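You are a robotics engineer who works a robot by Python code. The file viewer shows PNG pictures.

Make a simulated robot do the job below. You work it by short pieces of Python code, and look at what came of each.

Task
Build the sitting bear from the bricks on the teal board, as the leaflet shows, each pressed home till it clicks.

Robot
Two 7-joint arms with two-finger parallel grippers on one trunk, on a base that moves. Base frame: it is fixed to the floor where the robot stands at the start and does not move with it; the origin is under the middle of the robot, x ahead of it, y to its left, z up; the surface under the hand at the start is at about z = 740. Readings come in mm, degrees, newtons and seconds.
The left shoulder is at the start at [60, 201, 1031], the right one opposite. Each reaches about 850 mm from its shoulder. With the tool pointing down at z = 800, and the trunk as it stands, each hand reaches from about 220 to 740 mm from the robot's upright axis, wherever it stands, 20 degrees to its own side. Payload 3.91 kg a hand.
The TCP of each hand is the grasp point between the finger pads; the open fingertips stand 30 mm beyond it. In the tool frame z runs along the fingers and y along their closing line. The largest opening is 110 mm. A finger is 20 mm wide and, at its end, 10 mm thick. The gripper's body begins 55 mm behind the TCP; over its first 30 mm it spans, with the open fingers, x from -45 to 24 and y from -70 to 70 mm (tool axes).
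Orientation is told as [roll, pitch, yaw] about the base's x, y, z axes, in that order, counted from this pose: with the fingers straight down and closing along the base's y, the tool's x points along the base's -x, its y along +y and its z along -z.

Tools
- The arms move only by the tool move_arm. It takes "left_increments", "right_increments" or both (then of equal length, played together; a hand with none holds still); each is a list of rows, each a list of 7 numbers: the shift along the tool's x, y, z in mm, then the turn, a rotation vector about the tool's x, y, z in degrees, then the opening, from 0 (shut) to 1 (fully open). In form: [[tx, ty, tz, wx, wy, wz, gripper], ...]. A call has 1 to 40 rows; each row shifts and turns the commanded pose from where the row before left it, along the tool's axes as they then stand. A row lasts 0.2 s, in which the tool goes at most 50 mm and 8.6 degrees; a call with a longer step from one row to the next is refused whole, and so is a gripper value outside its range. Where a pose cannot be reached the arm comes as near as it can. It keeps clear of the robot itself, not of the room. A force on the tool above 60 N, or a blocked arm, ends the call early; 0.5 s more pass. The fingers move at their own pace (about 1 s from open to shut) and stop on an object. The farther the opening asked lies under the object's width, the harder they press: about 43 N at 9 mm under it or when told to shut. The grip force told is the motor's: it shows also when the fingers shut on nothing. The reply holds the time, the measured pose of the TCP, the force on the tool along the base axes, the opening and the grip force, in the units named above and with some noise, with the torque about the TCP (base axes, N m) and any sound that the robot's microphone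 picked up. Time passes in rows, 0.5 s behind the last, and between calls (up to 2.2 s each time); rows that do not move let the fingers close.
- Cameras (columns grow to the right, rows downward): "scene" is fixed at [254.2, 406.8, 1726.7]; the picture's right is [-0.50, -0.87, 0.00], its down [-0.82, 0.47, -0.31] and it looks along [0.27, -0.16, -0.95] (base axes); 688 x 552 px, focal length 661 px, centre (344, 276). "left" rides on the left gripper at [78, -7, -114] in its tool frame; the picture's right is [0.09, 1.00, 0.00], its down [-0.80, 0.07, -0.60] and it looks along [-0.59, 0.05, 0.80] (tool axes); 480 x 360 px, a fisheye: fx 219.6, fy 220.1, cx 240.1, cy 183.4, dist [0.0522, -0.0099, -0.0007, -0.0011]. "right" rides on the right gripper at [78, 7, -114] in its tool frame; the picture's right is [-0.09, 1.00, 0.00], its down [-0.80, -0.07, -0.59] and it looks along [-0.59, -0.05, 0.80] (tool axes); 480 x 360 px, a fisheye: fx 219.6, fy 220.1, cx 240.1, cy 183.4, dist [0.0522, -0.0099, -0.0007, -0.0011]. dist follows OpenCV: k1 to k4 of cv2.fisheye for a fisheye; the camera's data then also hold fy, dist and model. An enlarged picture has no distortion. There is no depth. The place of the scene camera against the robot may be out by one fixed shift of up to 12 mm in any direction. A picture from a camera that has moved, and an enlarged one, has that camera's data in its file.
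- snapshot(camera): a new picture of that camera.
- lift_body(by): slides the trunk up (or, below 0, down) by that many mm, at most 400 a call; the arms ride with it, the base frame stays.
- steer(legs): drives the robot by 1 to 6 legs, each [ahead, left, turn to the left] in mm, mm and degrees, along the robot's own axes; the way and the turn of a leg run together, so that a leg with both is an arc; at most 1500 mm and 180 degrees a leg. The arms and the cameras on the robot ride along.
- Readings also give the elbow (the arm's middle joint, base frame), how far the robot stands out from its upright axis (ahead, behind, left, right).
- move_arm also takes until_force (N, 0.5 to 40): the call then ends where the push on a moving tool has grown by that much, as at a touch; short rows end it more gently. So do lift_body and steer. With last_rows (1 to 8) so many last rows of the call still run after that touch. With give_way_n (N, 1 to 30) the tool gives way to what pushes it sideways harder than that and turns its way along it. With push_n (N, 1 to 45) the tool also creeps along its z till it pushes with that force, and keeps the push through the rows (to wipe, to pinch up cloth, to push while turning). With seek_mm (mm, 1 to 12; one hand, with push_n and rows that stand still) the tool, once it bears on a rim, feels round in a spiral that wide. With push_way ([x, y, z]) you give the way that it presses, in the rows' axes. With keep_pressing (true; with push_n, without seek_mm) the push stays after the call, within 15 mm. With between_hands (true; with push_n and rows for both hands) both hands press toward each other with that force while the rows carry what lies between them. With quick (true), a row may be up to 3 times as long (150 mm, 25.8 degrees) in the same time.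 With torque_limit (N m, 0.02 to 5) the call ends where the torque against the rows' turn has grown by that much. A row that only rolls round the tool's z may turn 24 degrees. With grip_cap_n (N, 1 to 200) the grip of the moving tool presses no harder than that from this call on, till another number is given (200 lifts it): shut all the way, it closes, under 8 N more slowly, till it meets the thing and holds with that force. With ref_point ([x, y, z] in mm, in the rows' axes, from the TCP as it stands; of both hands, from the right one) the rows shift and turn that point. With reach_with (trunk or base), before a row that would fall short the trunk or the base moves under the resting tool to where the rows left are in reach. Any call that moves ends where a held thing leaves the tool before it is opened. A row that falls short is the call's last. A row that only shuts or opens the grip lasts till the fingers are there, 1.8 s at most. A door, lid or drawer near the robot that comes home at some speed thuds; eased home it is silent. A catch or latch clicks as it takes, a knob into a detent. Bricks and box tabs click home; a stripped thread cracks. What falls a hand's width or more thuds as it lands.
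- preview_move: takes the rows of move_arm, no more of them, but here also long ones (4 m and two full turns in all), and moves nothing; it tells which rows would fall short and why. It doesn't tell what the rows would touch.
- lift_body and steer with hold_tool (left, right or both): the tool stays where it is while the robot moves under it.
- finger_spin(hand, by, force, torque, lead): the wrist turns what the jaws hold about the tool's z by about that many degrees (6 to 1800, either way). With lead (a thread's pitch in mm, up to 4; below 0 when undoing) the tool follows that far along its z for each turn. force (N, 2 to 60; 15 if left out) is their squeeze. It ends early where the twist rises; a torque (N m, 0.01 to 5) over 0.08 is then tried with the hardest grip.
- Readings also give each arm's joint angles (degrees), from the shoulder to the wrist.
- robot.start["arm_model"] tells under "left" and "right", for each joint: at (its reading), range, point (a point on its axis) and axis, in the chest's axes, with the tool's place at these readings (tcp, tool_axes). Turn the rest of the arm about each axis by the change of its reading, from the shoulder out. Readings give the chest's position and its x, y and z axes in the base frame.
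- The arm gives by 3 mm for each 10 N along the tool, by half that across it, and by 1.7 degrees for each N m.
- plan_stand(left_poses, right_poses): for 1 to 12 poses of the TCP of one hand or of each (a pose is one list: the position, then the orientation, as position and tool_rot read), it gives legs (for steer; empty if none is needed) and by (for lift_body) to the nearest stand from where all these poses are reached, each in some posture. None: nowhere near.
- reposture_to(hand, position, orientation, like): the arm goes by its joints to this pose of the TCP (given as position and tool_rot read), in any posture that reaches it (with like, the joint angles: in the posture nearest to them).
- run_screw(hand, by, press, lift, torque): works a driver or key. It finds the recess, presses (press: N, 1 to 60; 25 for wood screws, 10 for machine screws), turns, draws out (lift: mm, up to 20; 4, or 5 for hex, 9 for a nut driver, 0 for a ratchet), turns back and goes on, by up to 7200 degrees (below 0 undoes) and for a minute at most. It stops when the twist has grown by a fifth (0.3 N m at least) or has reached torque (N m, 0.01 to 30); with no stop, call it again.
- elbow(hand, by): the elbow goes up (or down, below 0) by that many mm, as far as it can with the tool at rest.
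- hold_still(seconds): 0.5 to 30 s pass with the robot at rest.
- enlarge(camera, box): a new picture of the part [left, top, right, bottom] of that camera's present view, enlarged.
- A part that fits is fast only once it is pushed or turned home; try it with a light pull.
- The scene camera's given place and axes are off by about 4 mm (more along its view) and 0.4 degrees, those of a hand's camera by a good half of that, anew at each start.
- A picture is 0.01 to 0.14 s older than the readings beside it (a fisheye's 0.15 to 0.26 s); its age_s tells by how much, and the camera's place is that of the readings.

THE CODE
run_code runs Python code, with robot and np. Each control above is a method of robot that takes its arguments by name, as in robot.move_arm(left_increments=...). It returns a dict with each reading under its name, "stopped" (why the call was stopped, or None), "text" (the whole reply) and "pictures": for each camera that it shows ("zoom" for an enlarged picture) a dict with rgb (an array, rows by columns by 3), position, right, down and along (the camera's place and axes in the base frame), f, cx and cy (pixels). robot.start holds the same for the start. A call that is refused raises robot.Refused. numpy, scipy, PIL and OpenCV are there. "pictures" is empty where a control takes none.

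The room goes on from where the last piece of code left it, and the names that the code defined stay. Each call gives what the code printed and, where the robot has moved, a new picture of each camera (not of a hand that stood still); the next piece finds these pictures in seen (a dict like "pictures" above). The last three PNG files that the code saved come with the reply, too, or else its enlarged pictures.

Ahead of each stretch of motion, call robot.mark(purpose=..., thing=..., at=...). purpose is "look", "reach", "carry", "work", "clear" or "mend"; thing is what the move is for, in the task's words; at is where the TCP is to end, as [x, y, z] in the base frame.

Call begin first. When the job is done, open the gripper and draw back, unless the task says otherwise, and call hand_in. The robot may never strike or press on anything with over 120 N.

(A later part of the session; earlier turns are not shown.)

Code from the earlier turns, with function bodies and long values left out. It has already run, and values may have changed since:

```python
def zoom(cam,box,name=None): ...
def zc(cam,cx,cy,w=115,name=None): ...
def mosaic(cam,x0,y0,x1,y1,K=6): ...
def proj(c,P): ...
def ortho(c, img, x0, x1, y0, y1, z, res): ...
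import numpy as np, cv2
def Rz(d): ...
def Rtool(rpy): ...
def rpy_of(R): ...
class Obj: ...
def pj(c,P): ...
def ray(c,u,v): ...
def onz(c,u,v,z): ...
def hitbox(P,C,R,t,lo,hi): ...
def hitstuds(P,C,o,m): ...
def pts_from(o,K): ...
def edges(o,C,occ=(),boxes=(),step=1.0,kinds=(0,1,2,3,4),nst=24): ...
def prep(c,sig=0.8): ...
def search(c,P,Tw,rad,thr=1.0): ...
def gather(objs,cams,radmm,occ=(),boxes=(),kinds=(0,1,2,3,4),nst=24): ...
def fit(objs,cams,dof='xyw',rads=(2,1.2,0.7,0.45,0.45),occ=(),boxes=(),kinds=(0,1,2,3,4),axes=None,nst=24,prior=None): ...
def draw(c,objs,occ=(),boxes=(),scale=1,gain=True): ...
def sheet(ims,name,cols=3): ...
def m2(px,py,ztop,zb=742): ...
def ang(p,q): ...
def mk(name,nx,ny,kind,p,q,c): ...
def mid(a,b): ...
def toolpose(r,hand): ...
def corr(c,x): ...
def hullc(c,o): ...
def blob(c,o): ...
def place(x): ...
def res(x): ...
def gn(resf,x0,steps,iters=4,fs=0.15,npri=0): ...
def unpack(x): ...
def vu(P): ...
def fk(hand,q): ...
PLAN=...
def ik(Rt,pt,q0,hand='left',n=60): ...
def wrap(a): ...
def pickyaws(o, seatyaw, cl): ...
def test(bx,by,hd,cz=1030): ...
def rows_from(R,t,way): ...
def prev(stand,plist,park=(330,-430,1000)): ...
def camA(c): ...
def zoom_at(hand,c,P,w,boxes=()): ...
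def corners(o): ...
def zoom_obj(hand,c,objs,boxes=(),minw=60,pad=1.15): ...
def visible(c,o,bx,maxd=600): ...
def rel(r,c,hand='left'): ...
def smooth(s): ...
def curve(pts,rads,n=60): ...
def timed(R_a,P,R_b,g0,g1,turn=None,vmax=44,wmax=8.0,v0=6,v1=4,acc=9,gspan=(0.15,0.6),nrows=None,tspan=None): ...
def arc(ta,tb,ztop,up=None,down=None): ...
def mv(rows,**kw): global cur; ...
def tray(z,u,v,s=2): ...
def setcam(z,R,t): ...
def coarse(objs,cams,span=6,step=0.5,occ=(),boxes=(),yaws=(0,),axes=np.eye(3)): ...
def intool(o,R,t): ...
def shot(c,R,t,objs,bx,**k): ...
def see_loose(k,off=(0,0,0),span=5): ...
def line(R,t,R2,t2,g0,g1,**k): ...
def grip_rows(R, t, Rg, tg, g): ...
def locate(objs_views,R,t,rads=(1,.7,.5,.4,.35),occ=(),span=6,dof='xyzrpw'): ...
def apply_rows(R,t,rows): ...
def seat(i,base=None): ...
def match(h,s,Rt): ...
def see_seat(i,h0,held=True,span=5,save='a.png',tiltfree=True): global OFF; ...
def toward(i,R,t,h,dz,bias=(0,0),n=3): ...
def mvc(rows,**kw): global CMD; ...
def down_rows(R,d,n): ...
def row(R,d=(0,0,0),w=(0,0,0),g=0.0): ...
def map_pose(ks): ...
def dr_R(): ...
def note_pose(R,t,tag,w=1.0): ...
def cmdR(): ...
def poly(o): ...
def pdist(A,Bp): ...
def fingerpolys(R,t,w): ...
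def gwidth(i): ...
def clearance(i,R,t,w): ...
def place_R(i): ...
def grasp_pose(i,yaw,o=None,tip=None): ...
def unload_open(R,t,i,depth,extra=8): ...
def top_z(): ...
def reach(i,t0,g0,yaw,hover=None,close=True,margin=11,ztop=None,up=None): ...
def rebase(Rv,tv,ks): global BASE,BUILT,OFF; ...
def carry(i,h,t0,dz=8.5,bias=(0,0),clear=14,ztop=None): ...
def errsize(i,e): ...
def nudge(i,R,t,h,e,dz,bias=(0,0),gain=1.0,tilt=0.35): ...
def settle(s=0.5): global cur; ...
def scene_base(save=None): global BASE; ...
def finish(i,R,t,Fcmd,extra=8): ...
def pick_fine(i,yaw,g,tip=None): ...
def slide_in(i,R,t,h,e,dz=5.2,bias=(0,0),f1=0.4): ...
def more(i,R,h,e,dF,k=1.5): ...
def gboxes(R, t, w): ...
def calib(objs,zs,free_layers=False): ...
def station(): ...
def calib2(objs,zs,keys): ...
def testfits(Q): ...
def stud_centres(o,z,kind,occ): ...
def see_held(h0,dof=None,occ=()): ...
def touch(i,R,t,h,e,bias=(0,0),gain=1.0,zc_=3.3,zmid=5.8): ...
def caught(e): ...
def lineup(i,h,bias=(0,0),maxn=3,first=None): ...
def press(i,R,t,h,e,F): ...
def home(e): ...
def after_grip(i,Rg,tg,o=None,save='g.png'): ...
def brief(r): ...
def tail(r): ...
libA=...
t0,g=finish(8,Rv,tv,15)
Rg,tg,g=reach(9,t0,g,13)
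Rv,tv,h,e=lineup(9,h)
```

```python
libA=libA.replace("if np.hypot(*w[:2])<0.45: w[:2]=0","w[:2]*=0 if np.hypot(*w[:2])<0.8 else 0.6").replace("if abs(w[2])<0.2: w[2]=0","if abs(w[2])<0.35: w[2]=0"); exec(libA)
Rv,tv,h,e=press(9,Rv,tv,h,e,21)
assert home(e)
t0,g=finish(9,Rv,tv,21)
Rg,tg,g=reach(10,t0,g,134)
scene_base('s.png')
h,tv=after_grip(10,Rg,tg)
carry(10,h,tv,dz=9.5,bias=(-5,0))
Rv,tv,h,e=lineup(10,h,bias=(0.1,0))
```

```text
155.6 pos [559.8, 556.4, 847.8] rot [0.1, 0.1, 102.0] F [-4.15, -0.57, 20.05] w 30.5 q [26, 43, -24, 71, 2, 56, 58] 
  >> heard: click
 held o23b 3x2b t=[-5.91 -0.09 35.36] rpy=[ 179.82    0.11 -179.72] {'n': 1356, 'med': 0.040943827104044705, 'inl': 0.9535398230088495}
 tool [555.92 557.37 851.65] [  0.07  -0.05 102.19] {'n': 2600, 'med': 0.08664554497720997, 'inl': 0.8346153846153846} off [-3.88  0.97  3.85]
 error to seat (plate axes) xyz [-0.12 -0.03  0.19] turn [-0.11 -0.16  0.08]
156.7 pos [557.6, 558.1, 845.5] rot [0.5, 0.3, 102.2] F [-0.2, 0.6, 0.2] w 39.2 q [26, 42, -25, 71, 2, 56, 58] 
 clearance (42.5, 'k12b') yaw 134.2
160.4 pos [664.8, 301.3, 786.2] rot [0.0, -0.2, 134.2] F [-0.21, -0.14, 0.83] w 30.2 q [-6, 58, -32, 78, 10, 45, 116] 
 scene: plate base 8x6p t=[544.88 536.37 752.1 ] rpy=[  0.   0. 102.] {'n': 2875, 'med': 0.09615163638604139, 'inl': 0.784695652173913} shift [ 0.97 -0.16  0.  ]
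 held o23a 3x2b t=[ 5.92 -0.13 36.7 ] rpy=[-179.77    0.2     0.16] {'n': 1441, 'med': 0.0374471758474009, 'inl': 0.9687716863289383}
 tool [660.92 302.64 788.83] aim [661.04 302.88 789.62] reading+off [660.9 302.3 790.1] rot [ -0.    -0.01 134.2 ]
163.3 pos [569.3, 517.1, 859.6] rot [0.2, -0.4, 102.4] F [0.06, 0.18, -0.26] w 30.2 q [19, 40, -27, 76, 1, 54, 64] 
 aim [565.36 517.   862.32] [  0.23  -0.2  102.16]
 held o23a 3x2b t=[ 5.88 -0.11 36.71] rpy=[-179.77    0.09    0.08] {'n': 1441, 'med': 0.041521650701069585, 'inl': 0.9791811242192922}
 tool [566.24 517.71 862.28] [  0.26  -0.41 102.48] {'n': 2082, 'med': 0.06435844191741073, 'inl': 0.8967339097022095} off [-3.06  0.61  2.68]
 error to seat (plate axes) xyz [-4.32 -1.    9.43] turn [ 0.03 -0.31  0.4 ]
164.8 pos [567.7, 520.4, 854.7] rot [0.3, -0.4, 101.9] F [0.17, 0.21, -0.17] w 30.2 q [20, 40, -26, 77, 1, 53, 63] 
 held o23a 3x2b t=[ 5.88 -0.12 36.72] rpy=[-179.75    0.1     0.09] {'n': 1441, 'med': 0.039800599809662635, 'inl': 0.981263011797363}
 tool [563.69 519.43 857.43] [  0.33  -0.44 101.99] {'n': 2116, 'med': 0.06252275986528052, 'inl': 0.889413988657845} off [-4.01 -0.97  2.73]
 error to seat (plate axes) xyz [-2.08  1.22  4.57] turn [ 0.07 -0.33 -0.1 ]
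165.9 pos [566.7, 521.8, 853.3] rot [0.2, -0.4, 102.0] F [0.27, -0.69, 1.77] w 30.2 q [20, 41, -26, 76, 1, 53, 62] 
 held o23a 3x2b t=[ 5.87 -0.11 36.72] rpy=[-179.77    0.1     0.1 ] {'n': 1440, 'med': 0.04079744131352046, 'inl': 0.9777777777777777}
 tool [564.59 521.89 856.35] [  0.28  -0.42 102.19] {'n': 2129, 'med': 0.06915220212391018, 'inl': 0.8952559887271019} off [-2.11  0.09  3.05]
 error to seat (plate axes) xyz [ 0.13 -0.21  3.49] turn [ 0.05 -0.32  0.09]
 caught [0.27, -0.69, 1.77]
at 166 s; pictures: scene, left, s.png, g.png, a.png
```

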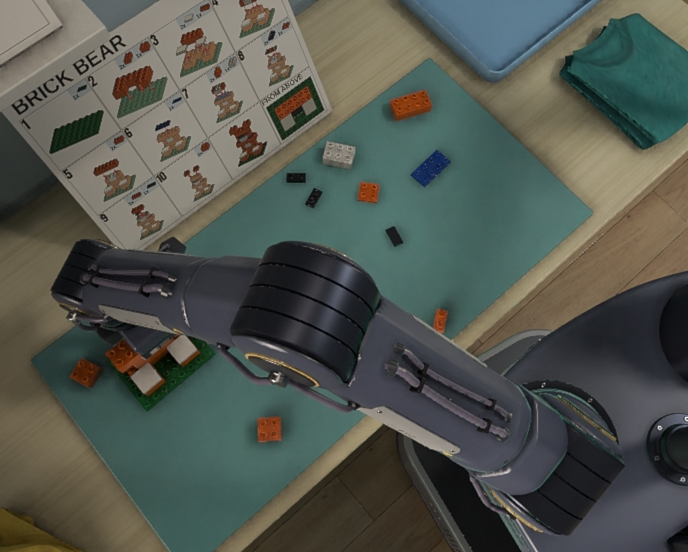

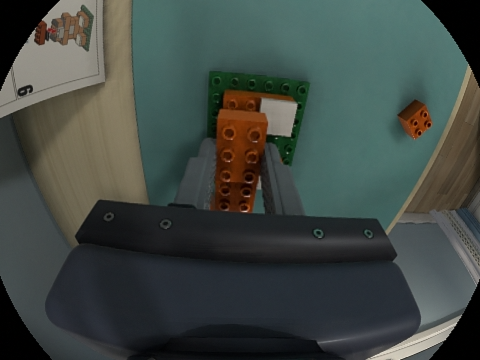

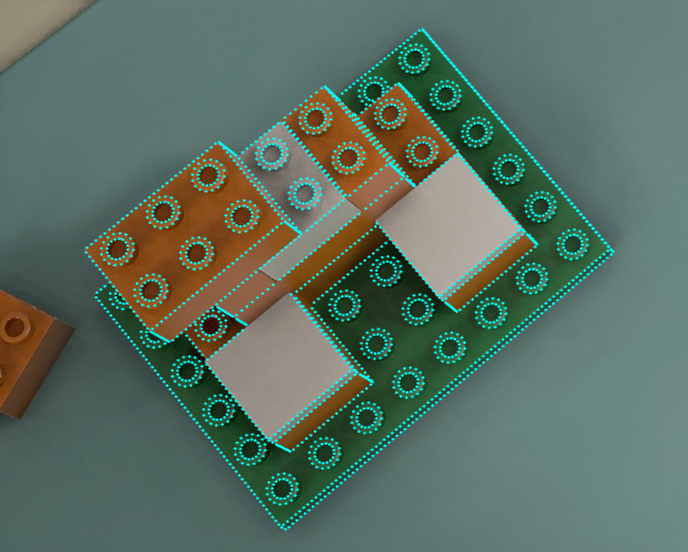

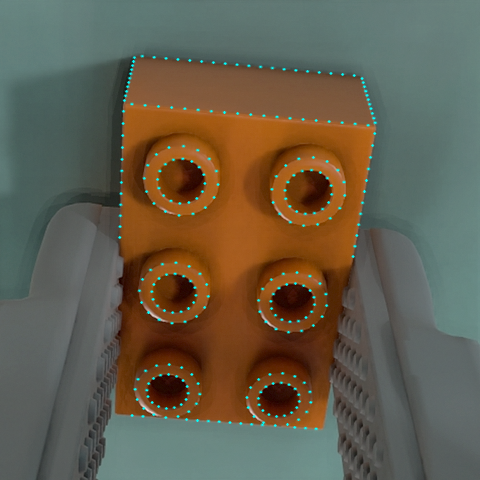

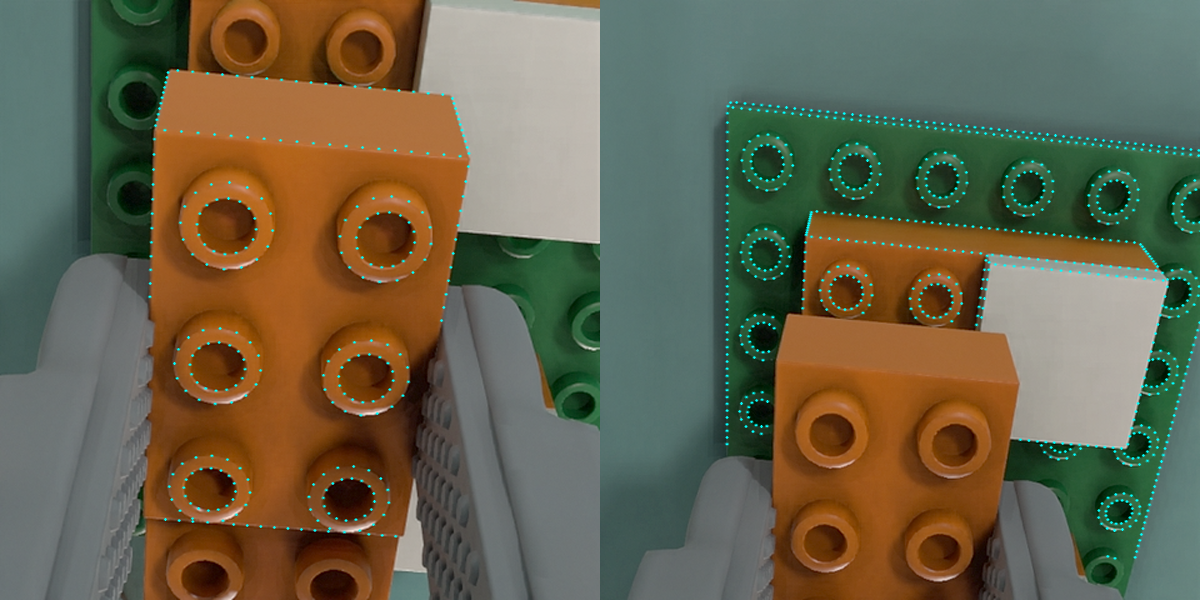

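```python
Rv,tv,h,e=press(10,Rv,tv,h,e,21)
assert home(e)
t0,g=finish(10,Rv,tv,21)
Rg,te,g=reach(11,t0,g,105,hover=17)
scene_base('s.png')
h,tv=pick_fine(11,105,g)
carry(11,h,tv,dz=9.5,bias=(-2.5,2.0))
Rv,tv,h,e=lineup(11,h)
```

```text
167.2 pos [566.9, 523.4, 850.6] rot [0.2, -0.4, 102.0] F [-1.07, 0.18, 21.83] w 30.2 q [21, 41, -26, 76, 2, 53, 62] 
  >> heard: click
 held o23a 3x2b t=[ 5.88 -0.11 36.73] rpy=[-179.78    0.12    0.1 ] {'n': 1441, 'med': 0.03855893725549622, 'inl': 0.9764052741151977}
 tool [564.49 521.78 853.02] [  0.16  -0.46 102.23] {'n': 2134, 'med': 0.07102281448595438, 'inl': 0.9072164948453608} off [-2.41 -1.62  2.42]
 error to seat (plate axes) xyz [ 0.06 -0.17  0.15] turn [-0.06 -0.34  0.13]
168.3 pos [567.4, 523.5, 850.6] rot [0.4, -0.2, 102.0] F [0.1, 0.3, 0.3] w 39.3 q [21, 41, -26, 76, 2, 53, 62] 
 clearance (66.3, 'o24c') yaw 105.3
172.2 pos [614.7, 22.3, 796.8] rot [-0.2, -0.1, 105.6] F [-0.11, 0.01, -0.15] w 43.4 q [-36, 63, -25, 85, 5, 42, 124] 
 scene: plate base 8x6p t=[544.54 537.78 752.1 ] rpy=[  0.     0.   101.81] {'n': 2840, 'med': 0.10532326485765418, 'inl': 0.7862676056338028} shift [-0.35  1.41  0.  ]
 seen blue 4x2p t=[ 0.9   0.7  48.07] rpy=[179.8    0.1    0.27] {'n': 594, 'med': 0.0433631452954896, 'inl': 0.9141414141414141} map-reading [-4.4  0.4  3.4]
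174.3 pos [613.7, 20.3, 780.1] rot [0.0, -0.1, 105.5] F [-0.29, 0.01, 0.77] w 30.6 q [-35, 65, -24, 84, 6, 40, 124] 
 held blue 4x2p t=[ 0.31 -0.05 30.48] rpy=[-179.85    0.21   -0.18] {'n': 1815, 'med': 0.034727402574092334, 'inl': 0.9614325068870524}
 tool [610.13  22.12 782.61] aim [610.01  21.77 782.82] reading+off [611.3  18.7 782.5] rot [  0.01   0.   105.34]
178.4 pos [561.7, 537.1, 871.0] rot [0.1, -0.1, 101.8] F [0.22, 0.13, -0.21] w 30.6 q [20, 39, -28, 74, 3, 56, 59] 
 aim [558.74 538.4  875.28] [  0.15  -0.21 101.63]
 held blue 4x2p t=[ 0.46 -0.05 30.25] rpy=[-179.89    0.29   -0.16] {'n': 1816, 'med': 0.04034224772109469, 'inl': 0.9834801762114538}
 tool [557.78 537.21 873.5 ] [ -0.06  -0.22 101.81] {'n': 2324, 'med': 0.08599403695214561, 'inl': 0.8644578313253012} off [-3.92  0.11  2.5 ]
 error to seat (plate axes) xyz [-3.62  3.07  7.94] turn [-0.18  0.07  0.16]
179.7 pos [564.3, 543.1, 866.8] rot [0.1, 0.0, 101.8] F [0.48, 0.6, 2.16] w 30.6 q [21, 40, -28, 73, 3, 57, 59] 
 held blue 4x2p t=[ 0.46 -0.06 30.3 ] rpy=[-179.89    0.3    -0.16] {'n': 1820, 'med': 0.04345745971388355, 'inl': 0.9862637362637363}
 tool [559.7  542.35 870.55] [ -0.07  -0.15 101.84] {'n': 2550, 'med': 0.08048865903196714, 'inl': 0.8662745098039216} off [-4.6  -0.75  3.75]
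 error to seat (plate axes) xyz [0.99 0.13 4.95] turn [-0.18  0.16  0.2 ]
180.8 pos [563.2, 542.4, 867.4] rot [0.1, -0.2, 101.8] F [0.03, -0.32, 0.99] w 30.6 q [21, 40, -28, 73, 3, 56, 59] 
 held blue 4x2p t=[ 0.44 -0.06 30.32] rpy=[-179.89    0.28   -0.16] {'n': 1820, 'med': 0.04401497347450688, 'inl': 0.9857142857142858}
 tool [560.1  541.09 870.01] [ -0.03  -0.17 101.77] {'n': 2490, 'med': 0.07577829707339798, 'inl': 0.8526104417670682} off [-3.1  -1.31  2.61]
 error to seat (plate axes) xyz [-0.3   0.02  4.39] turn [-0.15  0.11  0.12]
181.9 pos [564.8, 542.0, 866.5] rot [0.1, -0.1, 101.8] F [0.63, 0.46, 1.87] w 30.6 q [21, 40, -28, 73, 3, 56, 59] 
 held blue 4x2p t=[ 0.45 -0.06 30.31] rpy=[-179.89    0.3    -0.15] {'n': 1820, 'med': 0.04398513212267538, 'inl': 0.9857142857142858}
 tool [560.04 541.02 869.85] [ -0.12  -0.25 101.79] {'n': 2501, 'med': 0.07862481259192577, 'inl': 0.8656537385045981} off [-4.76 -0.98  3.35]
 error to seat (plate axes) xyz [-0.31  0.04  4.24] turn [-0.22  0.04  0.13]
 NOT caught [0.63, 0.46, 1.87]
at 182 s; pictures: scene, left, s.png, g.png, a.png
```

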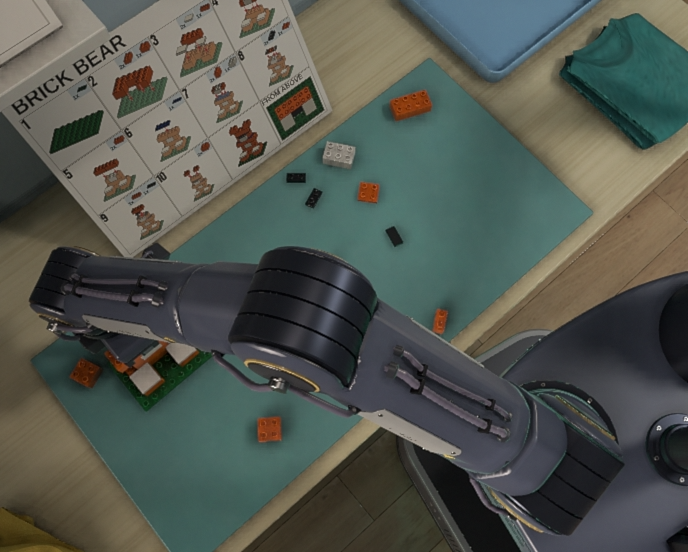

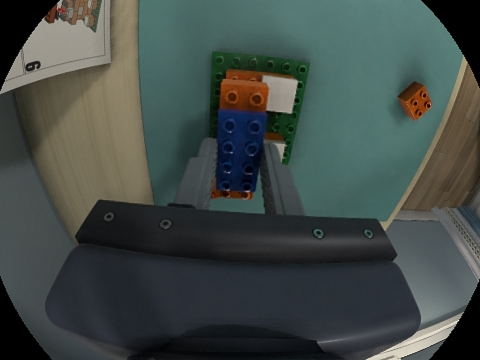

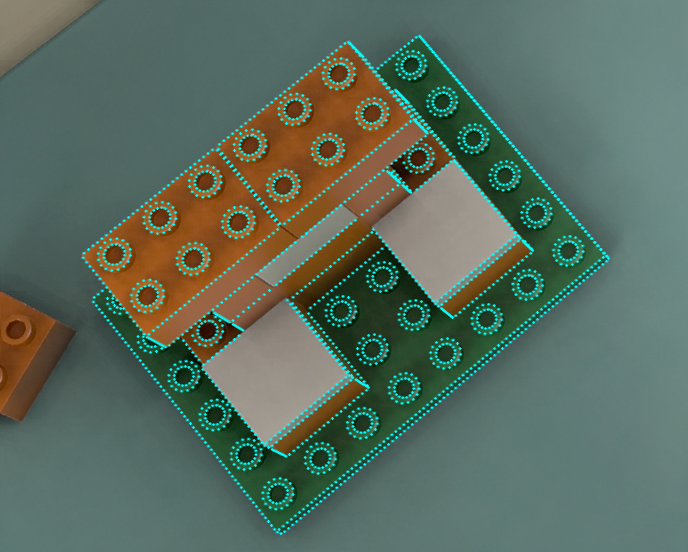

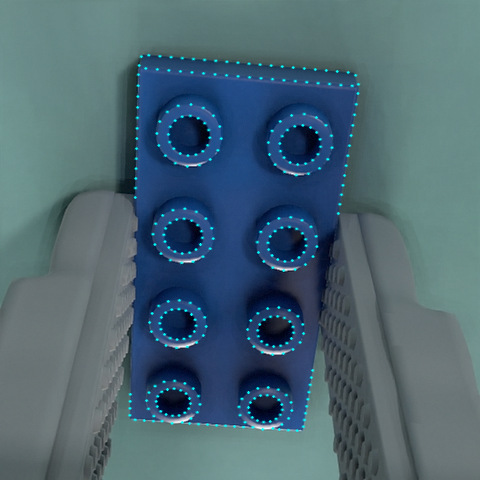

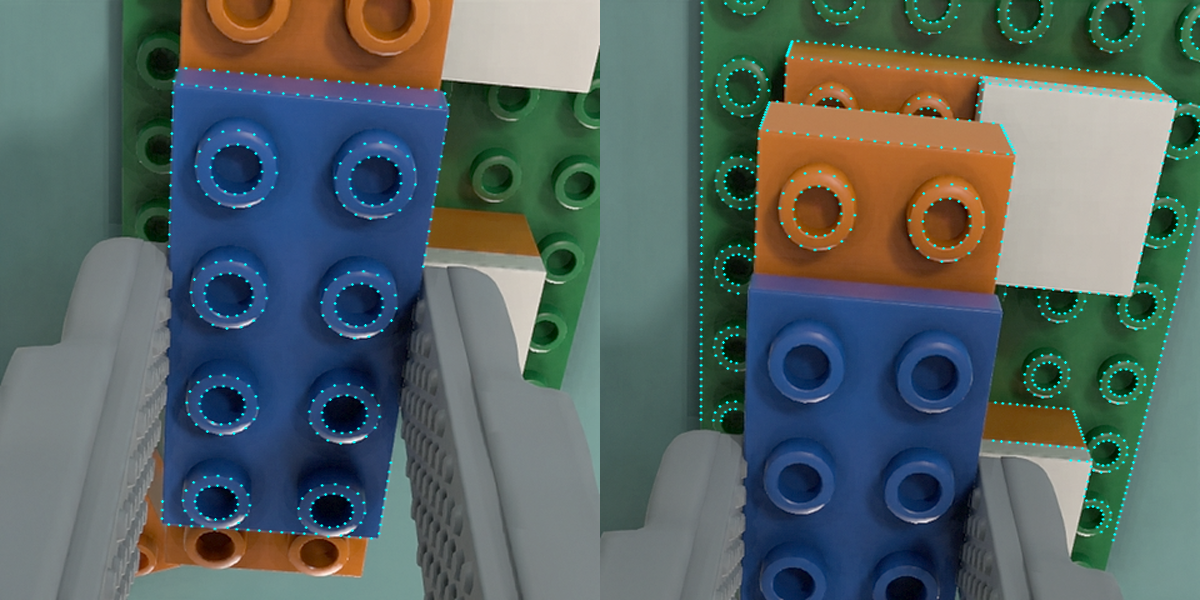

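```python
libA=libA.replace("def caught(e): return (e[2]<3.65 and np.hypot(e[0],e[1])<0.5) or np.hypot(e[0],e[1])<0.3","def caught(e): return (e[2]<3.65 and np.hypot(e[0],e[1])<0.6) or np.hypot(e[0],e[1])<0.45").replace("else 0.2)\n    return h","else 0.1)\n    return h"); exec(libA)
Rv,tv,h,e=press(11,Rv,tv,h,e,33)
```

```text
183.6 pos [565.1, 541.5, 862.6] rot [-0.1, -0.3, 101.9] F [-3.8, -0.82, 32.93] w 30.6 q [22, 41, -28, 73, 4, 56, 59] 
  >> heard: click
 held blue 4x2p t=[ 0.37 -0.   30.27] rpy=[179.64   0.59  -0.04] {'n': 1814, 'med': 0.043240316543409915, 'inl': 0.9862183020948181}
 tool [560.   540.92 866.01] [ -0.4   -0.5  101.88] {'n': 2425, 'med': 0.08376488752541028, 'inl': 0.871340206185567} off [-5.1  -0.58  3.41]
 error to seat (plate axes) xyz [-0.19  0.01  0.43] turn [-0.04  0.1   0.1 ]
at 184 s; pictures: scene, left, a.png
```

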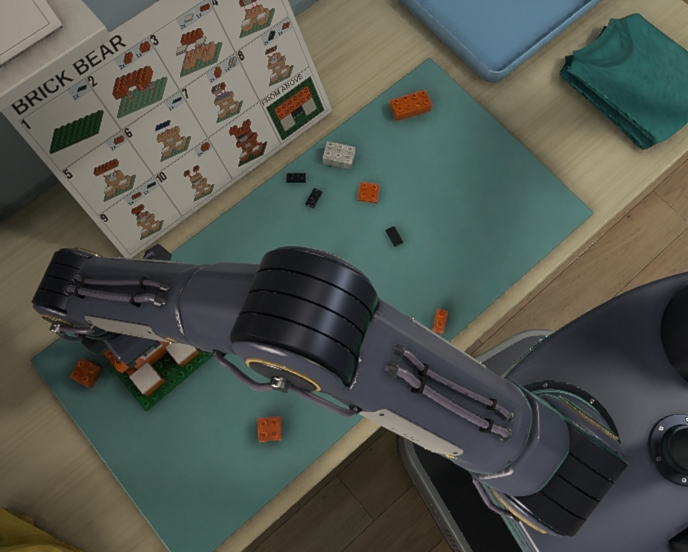

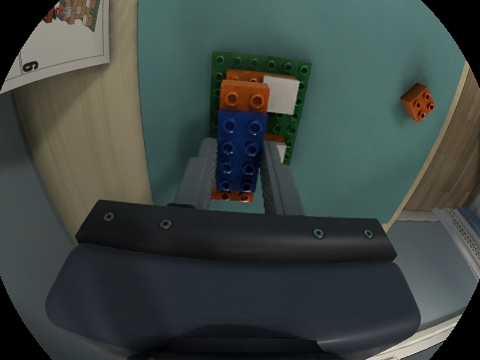

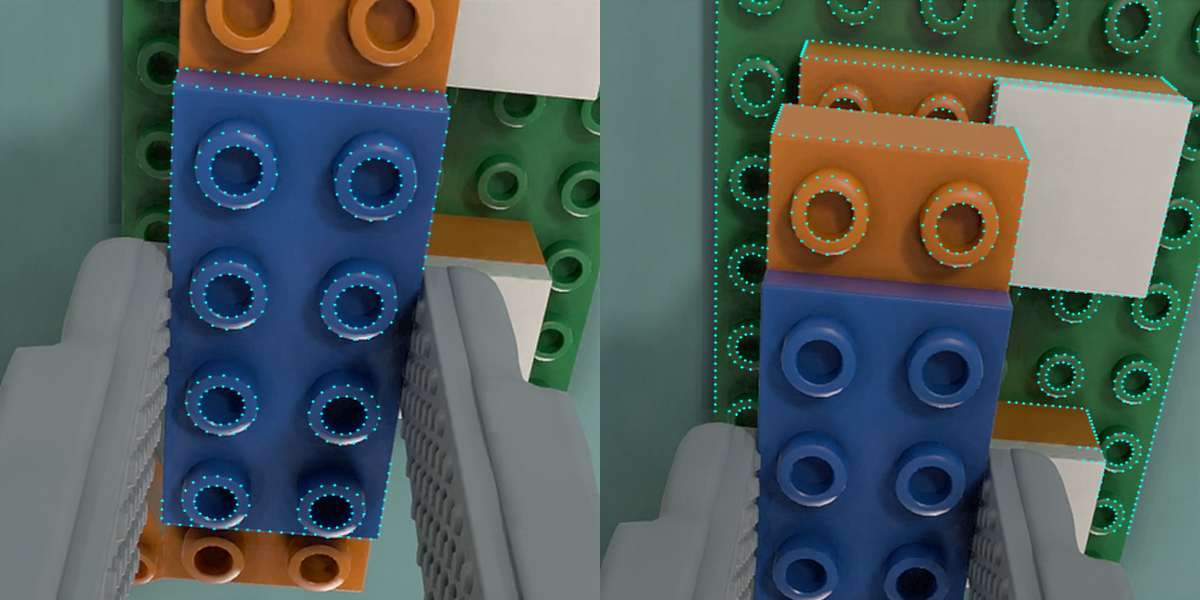

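```python
t0,g=finish(11,Rv,tv,33)
Rg,tg,g=reach(12,t0,g,18)
scene_base('s.png')
h,tv=after_grip(12,Rg,tg)
carry(12,h,tv,dz=9.5,bias=(-2.5,2.0))
Rv,tv,h,e=lineup(12,h)
```

```text
184.7 pos [562.8, 542.1, 861.8] rot [0.3, -0.1, 101.8] F [-0.4, 0.2, 0.3] w 39.7 q [22, 41, -28, 73, 4, 56, 59] 
 clearance (77.7, 'kt') yaw 17.8
189.3 pos [547.6, 258.9, 785.3] rot [-0.3, 0.1, 17.7] F [-0.05, 0.03, 0.35] w 30.3 q [0, 43, -14, 108, -21, 29, 26] 
 scene: plate base 8x6p t=[545.17 538.45 752.1 ] rpy=[  0.     0.   101.85] {'n': 2931, 'med': 0.12078700034538188, 'inl': 0.7376322074377346} shift [0.63 0.67 0.  ]
 held o12c 2x1b t=[ 2.38  0.04 36.02] rpy=[-179.9    -0.3   -89.96] {'n': 558, 'med': 0.028050928036045204, 'inl': 0.967741935483871}
 tool [544.35 258.22 788.15] aim [542.28 256.86 789.62] reading+off [542.5 258.3 788.7] rot [-0.01  0.01 17.78]
193.6 pos [554.5, 564.9, 884.4] rot [-0.5, 0.1, 102.0] F [-0.1, -0.01, -0.1] w 30.3 q [24, 39, -28, 70, 4, 59, 56] 
 aim [553.81 564.73 887.22] [ -0.3    0.1  101.89]
 held o12c 2x1b t=[ 2.22  0.06 36.37] rpy=[-179.9    -0.3   -89.92] {'n': 558, 'med': 0.04494142451157784, 'inl': 0.9498207885304659}
 tool [550.77 563.9  886.74] [ -0.6   -0.14 102.  ] {'n': 2690, 'med': 0.08564522699654965, 'inl': 0.8423791821561338} off [-3.73 -1.    2.34]
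 error to seat (plate axes) xyz [-2.37  4.97  8.66] turn [-0.3  -0.24  0.07]
194.9 pos [559.7, 567.7, 879.4] rot [-0.5, 0.1, 102.0] F [0.01, -0.23, 0.06] w 30.3 q [24, 40, -28, 69, 4, 60, 56] 
 held o12c 2x1b t=[ 2.31  0.08 36.14] rpy=[-179.9    -0.3   -89.95] {'n': 558, 'med': 0.03242705331964672, 'inl': 0.96415770609319}
 tool [554.98 567.09 882.4 ] [ -0.59  -0.13 101.99] {'n': 2619, 'med': 0.0877365768211695, 'inl': 0.8323787705231004} off [-4.72 -0.61  3.  ]
 error to seat (plate axes) xyz [-0.22  0.23  4.55] turn [-0.29 -0.23  0.09]
 caught [0.01, -0.23, 0.06]
at 195 s; pictures: scene, left, s.png, g.png, a.png
```

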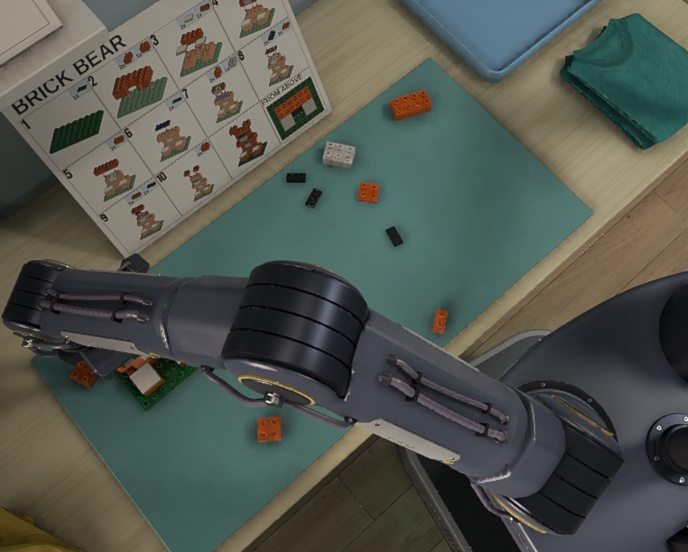

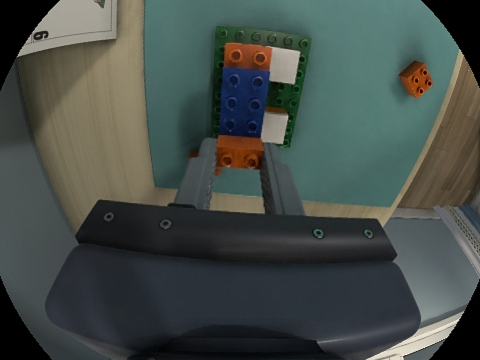

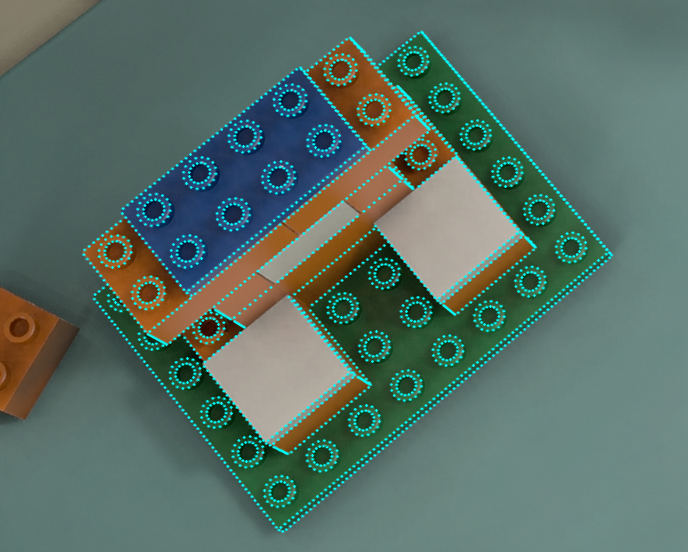

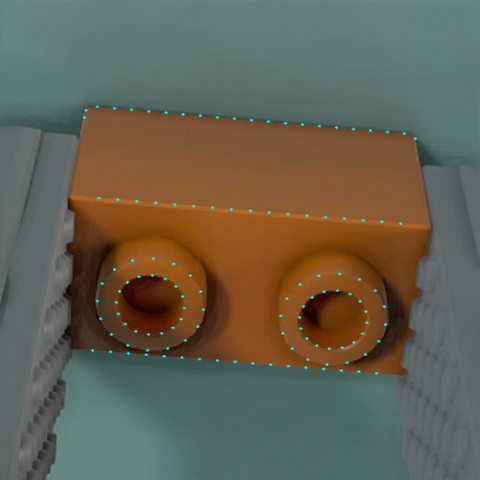

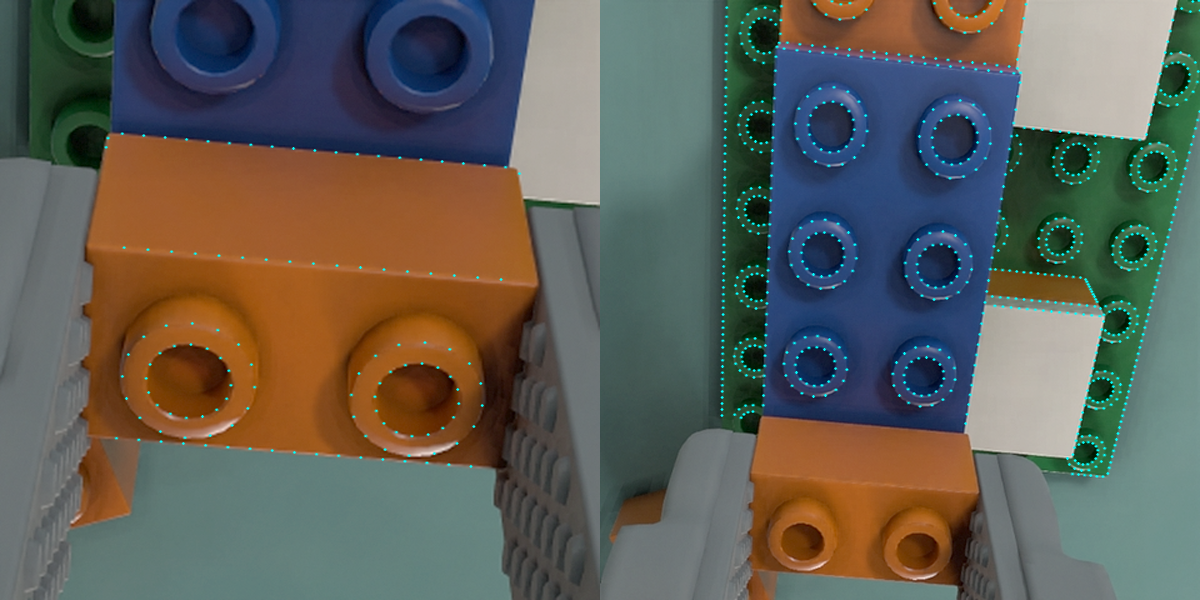

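```python
Rv,tv,h,e=press(12,Rv,tv,h,e,15)
assert home(e)
t0,g=finish(12,Rv,tv,15)
Rg,tg,g=reach(13,t0,g,137)
scene_base('s.png')
h,tv=after_grip(13,Rg,tg)
carry(13,h,tv,dz=9.5,bias=(-5,2.5))
Rv,tv,h,e=lineup(13,h,bias=(0.1,0))
```

```text
196.2 pos [560.4, 567.8, 875.1] rot [-0.1, -0.1, 101.9] F [-3.26, -0.84, 16.13] w 30.3 q [25, 41, -28, 68, 4, 60, 56] 
  >> heard: click
 held o12c 2x1b t=[ 2.15  0.07 36.49] rpy=[-179.9    -0.3   -89.96] {'n': 499, 'med': 0.04487472891404488, 'inl': 0.9498997995991983}
 tool [555.33 567.25 878.04] [ -0.33  -0.12 102.2 ] {'n': 2609, 'med': 0.09009381665295169, 'inl': 0.8417018014564968} off [-5.07 -0.55  2.94]
 error to seat (plate axes) xyz [ 0.04 -0.   -0.16] turn [-0.03 -0.22  0.32]
197.3 pos [560.1, 567.8, 874.3] rot [0.1, 0.1, 101.8] F [-0.8, -0.1, 0.0] w 39.4 q [25, 41, -28, 68, 4, 60, 56] 
 clearance (27.3, 'op22') yaw 137.3
202.0 pos [703.6, 140.8, 784.9] rot [-0.1, 0.1, 137.5] F [0.04, -0.12, 0.11] w 46.4 q [-22, 68, -34, 68, 15, 51, 135] 
 scene: plate base 8x6p t=[546.43 538.39 752.1 ] rpy=[  0.     0.   101.61] {'n': 3040, 'med': 0.11775426524014747, 'inl': 0.7407894736842106} shift [ 1.26 -0.06  0.  ]
 held w23 3x2b t=[ 2.   -0.05 36.64] rpy=[-179.85    0.07   90.35] {'n': 1484, 'med': 0.03875124622673136, 'inl': 0.9339622641509434}
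 tool [699.59 141.87 788.76] aim [702.35 141.92 789.62] reading+off [698.5 140.3 787.8] rot [ -0.01  -0.01 137.28]
205.9 pos [558.8, 537.8, 885.8] rot [-0.1, -0.1, 102.0] F [0.11, 0.02, -0.56] w 46.4 q [19, 38, -30, 74, 4, 58, 59] 
 aim [552.34 536.44 887.85] [ -0.07  -0.15 101.95]
 held w23 3x2b t=[ 2.05 -0.   36.73] rpy=[-179.65    0.12   90.3 ] {'n': 1489, 'med': 0.04119490472467371, 'inl': 0.9509738079247817}
 tool [556.02 537.92 888.2 ] [ -0.32  -0.27 102.06] {'n': 2669, 'med': 0.07553631139124325, 'inl': 0.8756088422630198} off [-2.78  0.12  2.4 ]
 error to seat (plate axes) xyz [-4.26 -1.52  9.76] turn [-0.19  0.08  0.16]
207.2 pos [557.5, 541.0, 880.0] rot [-0.2, -0.2, 102.1] F [0.55, 0.49, 1.3] w 46.4 q [20, 38, -30, 75, 4, 57, 58] 
 held w23 3x2b t=[ 2.05 -0.   36.73] rpy=[-179.66    0.13   90.29] {'n': 1489, 'med': 0.04014510016958862, 'inl': 0.9442578912021491}
 tool [553.18 541.03 882.59] [ -0.35  -0.32 102.11] {'n': 2736, 'med': 0.07963211870782588, 'inl': 0.8837719298245614} off [-4.32  0.03  2.59]
 error to seat (plate axes) xyz [-0.61  0.62  4.15] turn [-0.22  0.02  0.22]
208.3 pos [556.8, 542.4, 879.6] rot [-0.1, -0.1, 102.1] F [-0.21, -0.7, 1.04] w 46.4 q [20, 39, -30, 74, 4, 57, 58] 
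 held w23 3x2b t=[ 2.07  0.02 36.69] rpy=[-179.66    0.2    90.26] {'n': 1489, 'med': 0.03822329753114286, 'inl': 0.9456010745466756}
 tool [553.69 541.8  881.92] [ -0.35  -0.24 101.94] {'n': 2756, 'med': 0.07760842700095857, 'inl': 0.8864296081277213} off [-3.11 -0.6   2.32]
 error to seat (plate axes) xyz [-0.03 -0.01  3.52] turn [-0.15  0.1   0.07]
 caught [-0.21, -0.7, 1.04]
at 208 s; pictures: scene, left, s.png, g.png, a.png
```

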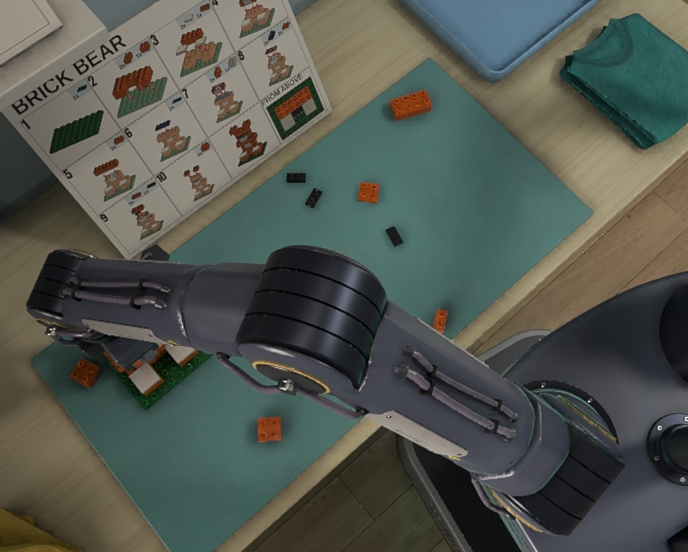

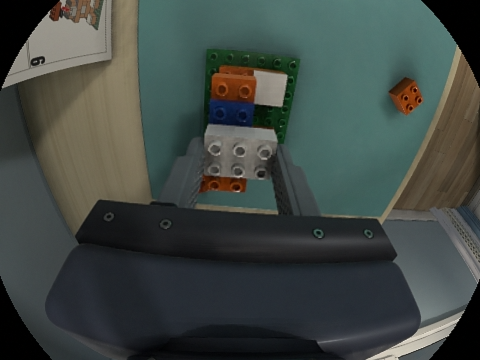

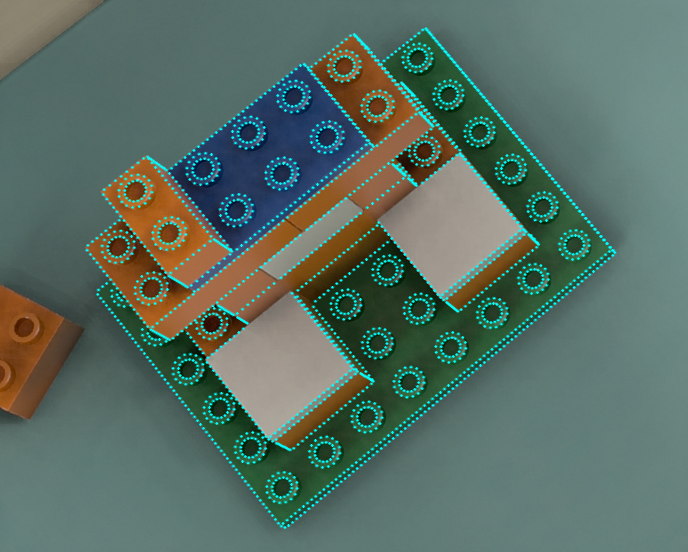

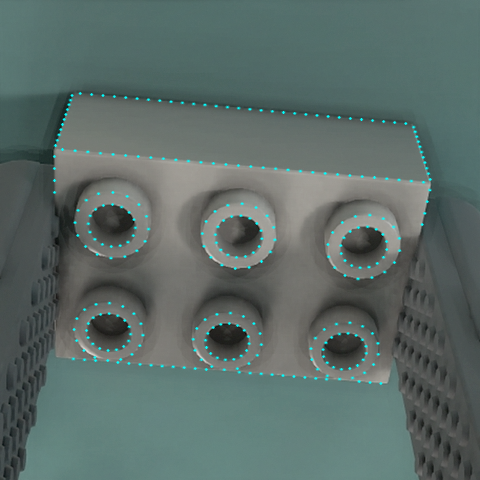

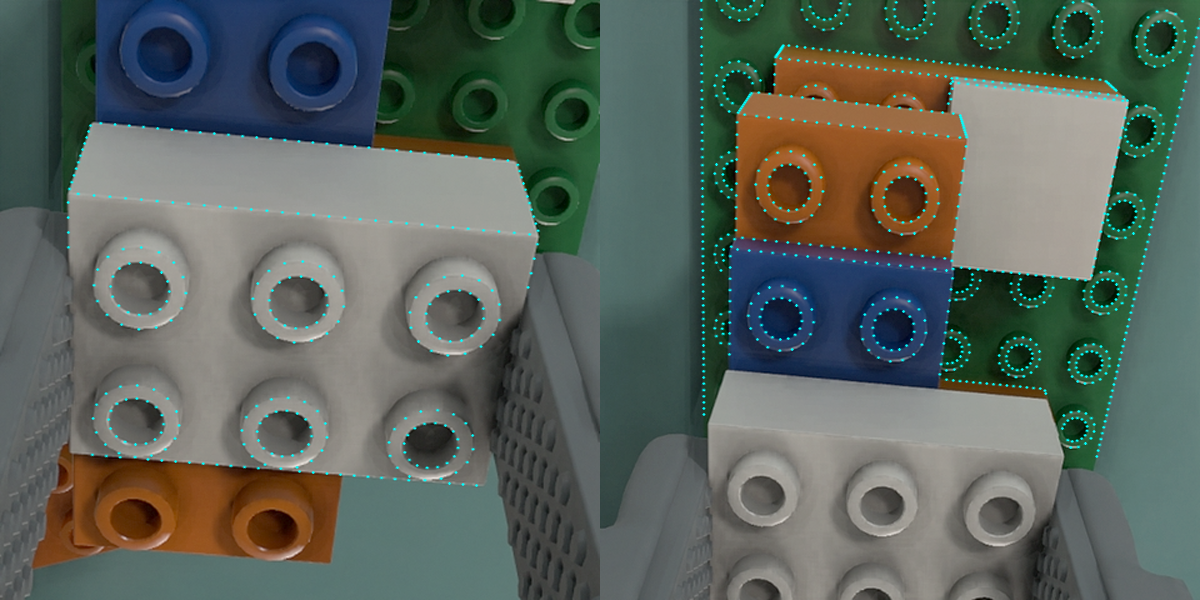

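```python
PLAN[14]=PLAN[14][:6]+((-4.2,0),)
Rv,tv,h,e=press(13,Rv,tv,h,e,21)
assert home(e)
t0,g=finish(13,Rv,tv,21)
Rg,te,g=reach(14,t0,g,47,hover=28)
scene_base('s.png')
h,tv=pick_fine(14,47,g)
assert h.t[0]<-3
carry(14,h,tv,dz=9.5,bias=(-5.5,2.0))
Rv,tv,h,e=lineup(14,h,bias=(0.1,0))
```

```text
209.6 pos [556.9, 542.2, 875.1] rot [-0.2, -0.2, 102.1] F [-3.57, -1.76, 23.72] w 46.4 q [20, 39, -30, 74, 5, 57, 58] 
  >> heard: click
 held w23 3x2b t=[ 2.02  0.03 36.73] rpy=[-179.75    0.18   90.26] {'n': 1423, 'med': 0.03760854064781844, 'inl': 0.9592410400562192}
 tool [553.71 541.79 878.45] [ -0.4   -0.29 101.92] {'n': 2697, 'med': 0.07818769406015649, 'inl': 0.8720800889877642} off [-3.19 -0.41  3.35]
 error to seat (plate axes) xyz [ 0.04 -0.05  0.02] turn [-0.22 -0.04  0.05]
210.8 pos [556.1, 543.5, 874.8] rot [0.0, -0.1, 102.1] F [-0.6, -0.4, -0.1] w 55.7 q [20, 39, -30, 74, 4, 57, 58] 
 clearance (108.2, 'kt') yaw 46.8
214.3 pos [384.4, 146.0, 813.2] rot [-0.1, -0.2, 46.8] F [-0.5, -0.2, -0.2] w 42.5 q [-37, 37, -27, 140, -19, 11, 80] 
 scene: plate base 8x6p t=[546.31 539.21 752.1 ] rpy=[  0.    0.  101.8] {'n': 3154, 'med': 0.12888993964976048, 'inl': 0.712428662016487} shift [-0.12  0.82  0.  ]
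 seen o12d 2x1b t=[-4.07 -0.43 64.33] rpy=[179.8   -0.1  -90.04] {'n': 241, 'med': 0.03666219629706382, 'inl': 0.9585062240663901} map-reading [-3.3  1.3  3.2]
216.5 pos [386.5, 146.3, 787.5] rot [0.1, -0.2, 46.9] F [-0.06, -0.01, 0.1] w 30.4 q [-34, 44, -26, 139, -19, 5, 80] 
 held o12d 2x1b t=[-3.5  -0.08 37.78] rpy=[179.8    0.1  -89.95] {'n': 542, 'med': 0.03465193969866796, 'inl': 0.9188191881918819}
 tool [382.75 146.83 789.9 ] aim [381.51 147.03 789.62] reading+off [383.3 145.9 790.9] rot [ 0.    0.   46.85]
220.4 pos [568.7, 508.3, 886.0] rot [0.0, -0.2, 101.5] F [-0.08, 0.09, 0.15] w 30.4 q [12, 39, -36, 77, 8, 57, 59] 
 aim [566.78 509.64 888.97] [  0.1   -0.2  101.85]
 held o12d 2x1b t=[-3.63 -0.09 37.89] rpy=[179.8    0.1  -89.94] {'n': 539, 'med': 0.041177134384989635, 'inl': 0.9128014842300557}
 tool [566.22 509.45 889.78] [ -0.21  -0.3  101.69] {'n': 2597, 'med': 0.08045887040923959, 'inl': 0.8482864844050828} off [-2.48  1.15  3.78]
 error to seat (plate axes) xyz [-5.37  2.37 10.22] turn [-0.31 -0.1  -0.17]
221.7 pos [570.3, 515.2, 882.0] rot [0.0, -0.2, 101.7] F [-1.29, 0.48, 2.59] w 30.4 q [13, 40, -36, 76, 8, 56, 58] 
 held o12d 2x1b t=[-3.54 -0.08 37.72] rpy=[179.8    0.1  -89.92] {'n': 540, 'med': 0.04414848544476533, 'inl': 0.9333333333333333}
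 tool [566.76 514.89 883.87] [ -0.24  -0.4  101.75] {'n': 2765, 'med': 0.07979583564777172, 'inl': 0.8528028933092224} off [-3.54 -0.31  1.87]
 error to seat (plate axes) xyz [-0.19  0.72  4.47] turn [-0.34 -0.2  -0.12]
222.8 pos [570.2, 515.6, 879.6] rot [0.0, -0.1, 101.7] F [0.59, 0.34, 0.97] w 30.4 q [13, 40, -36, 76, 8, 56, 58] 
 held o12d 2x1b t=[-3.58 -0.09 37.83] rpy=[179.8    0.1  -89.91] {'n': 541, 'med': 0.042737932996347844, 'inl': 0.9279112754158965}
 tool [567.51 514.94 883.26] [ -0.24  -0.36 101.87] {'n': 2747, 'med': 0.0867506102831749, 'inl': 0.8350928285402257} off [-2.69 -0.66  3.66]
 error to seat (plate axes) xyz [-0.27 -0.04  3.76] turn [-0.34 -0.16 -0.02]
 caught [0.59, 0.34, 0.97]
at 223 s; pictures: scene, left, s.png, g.png, a.png
```

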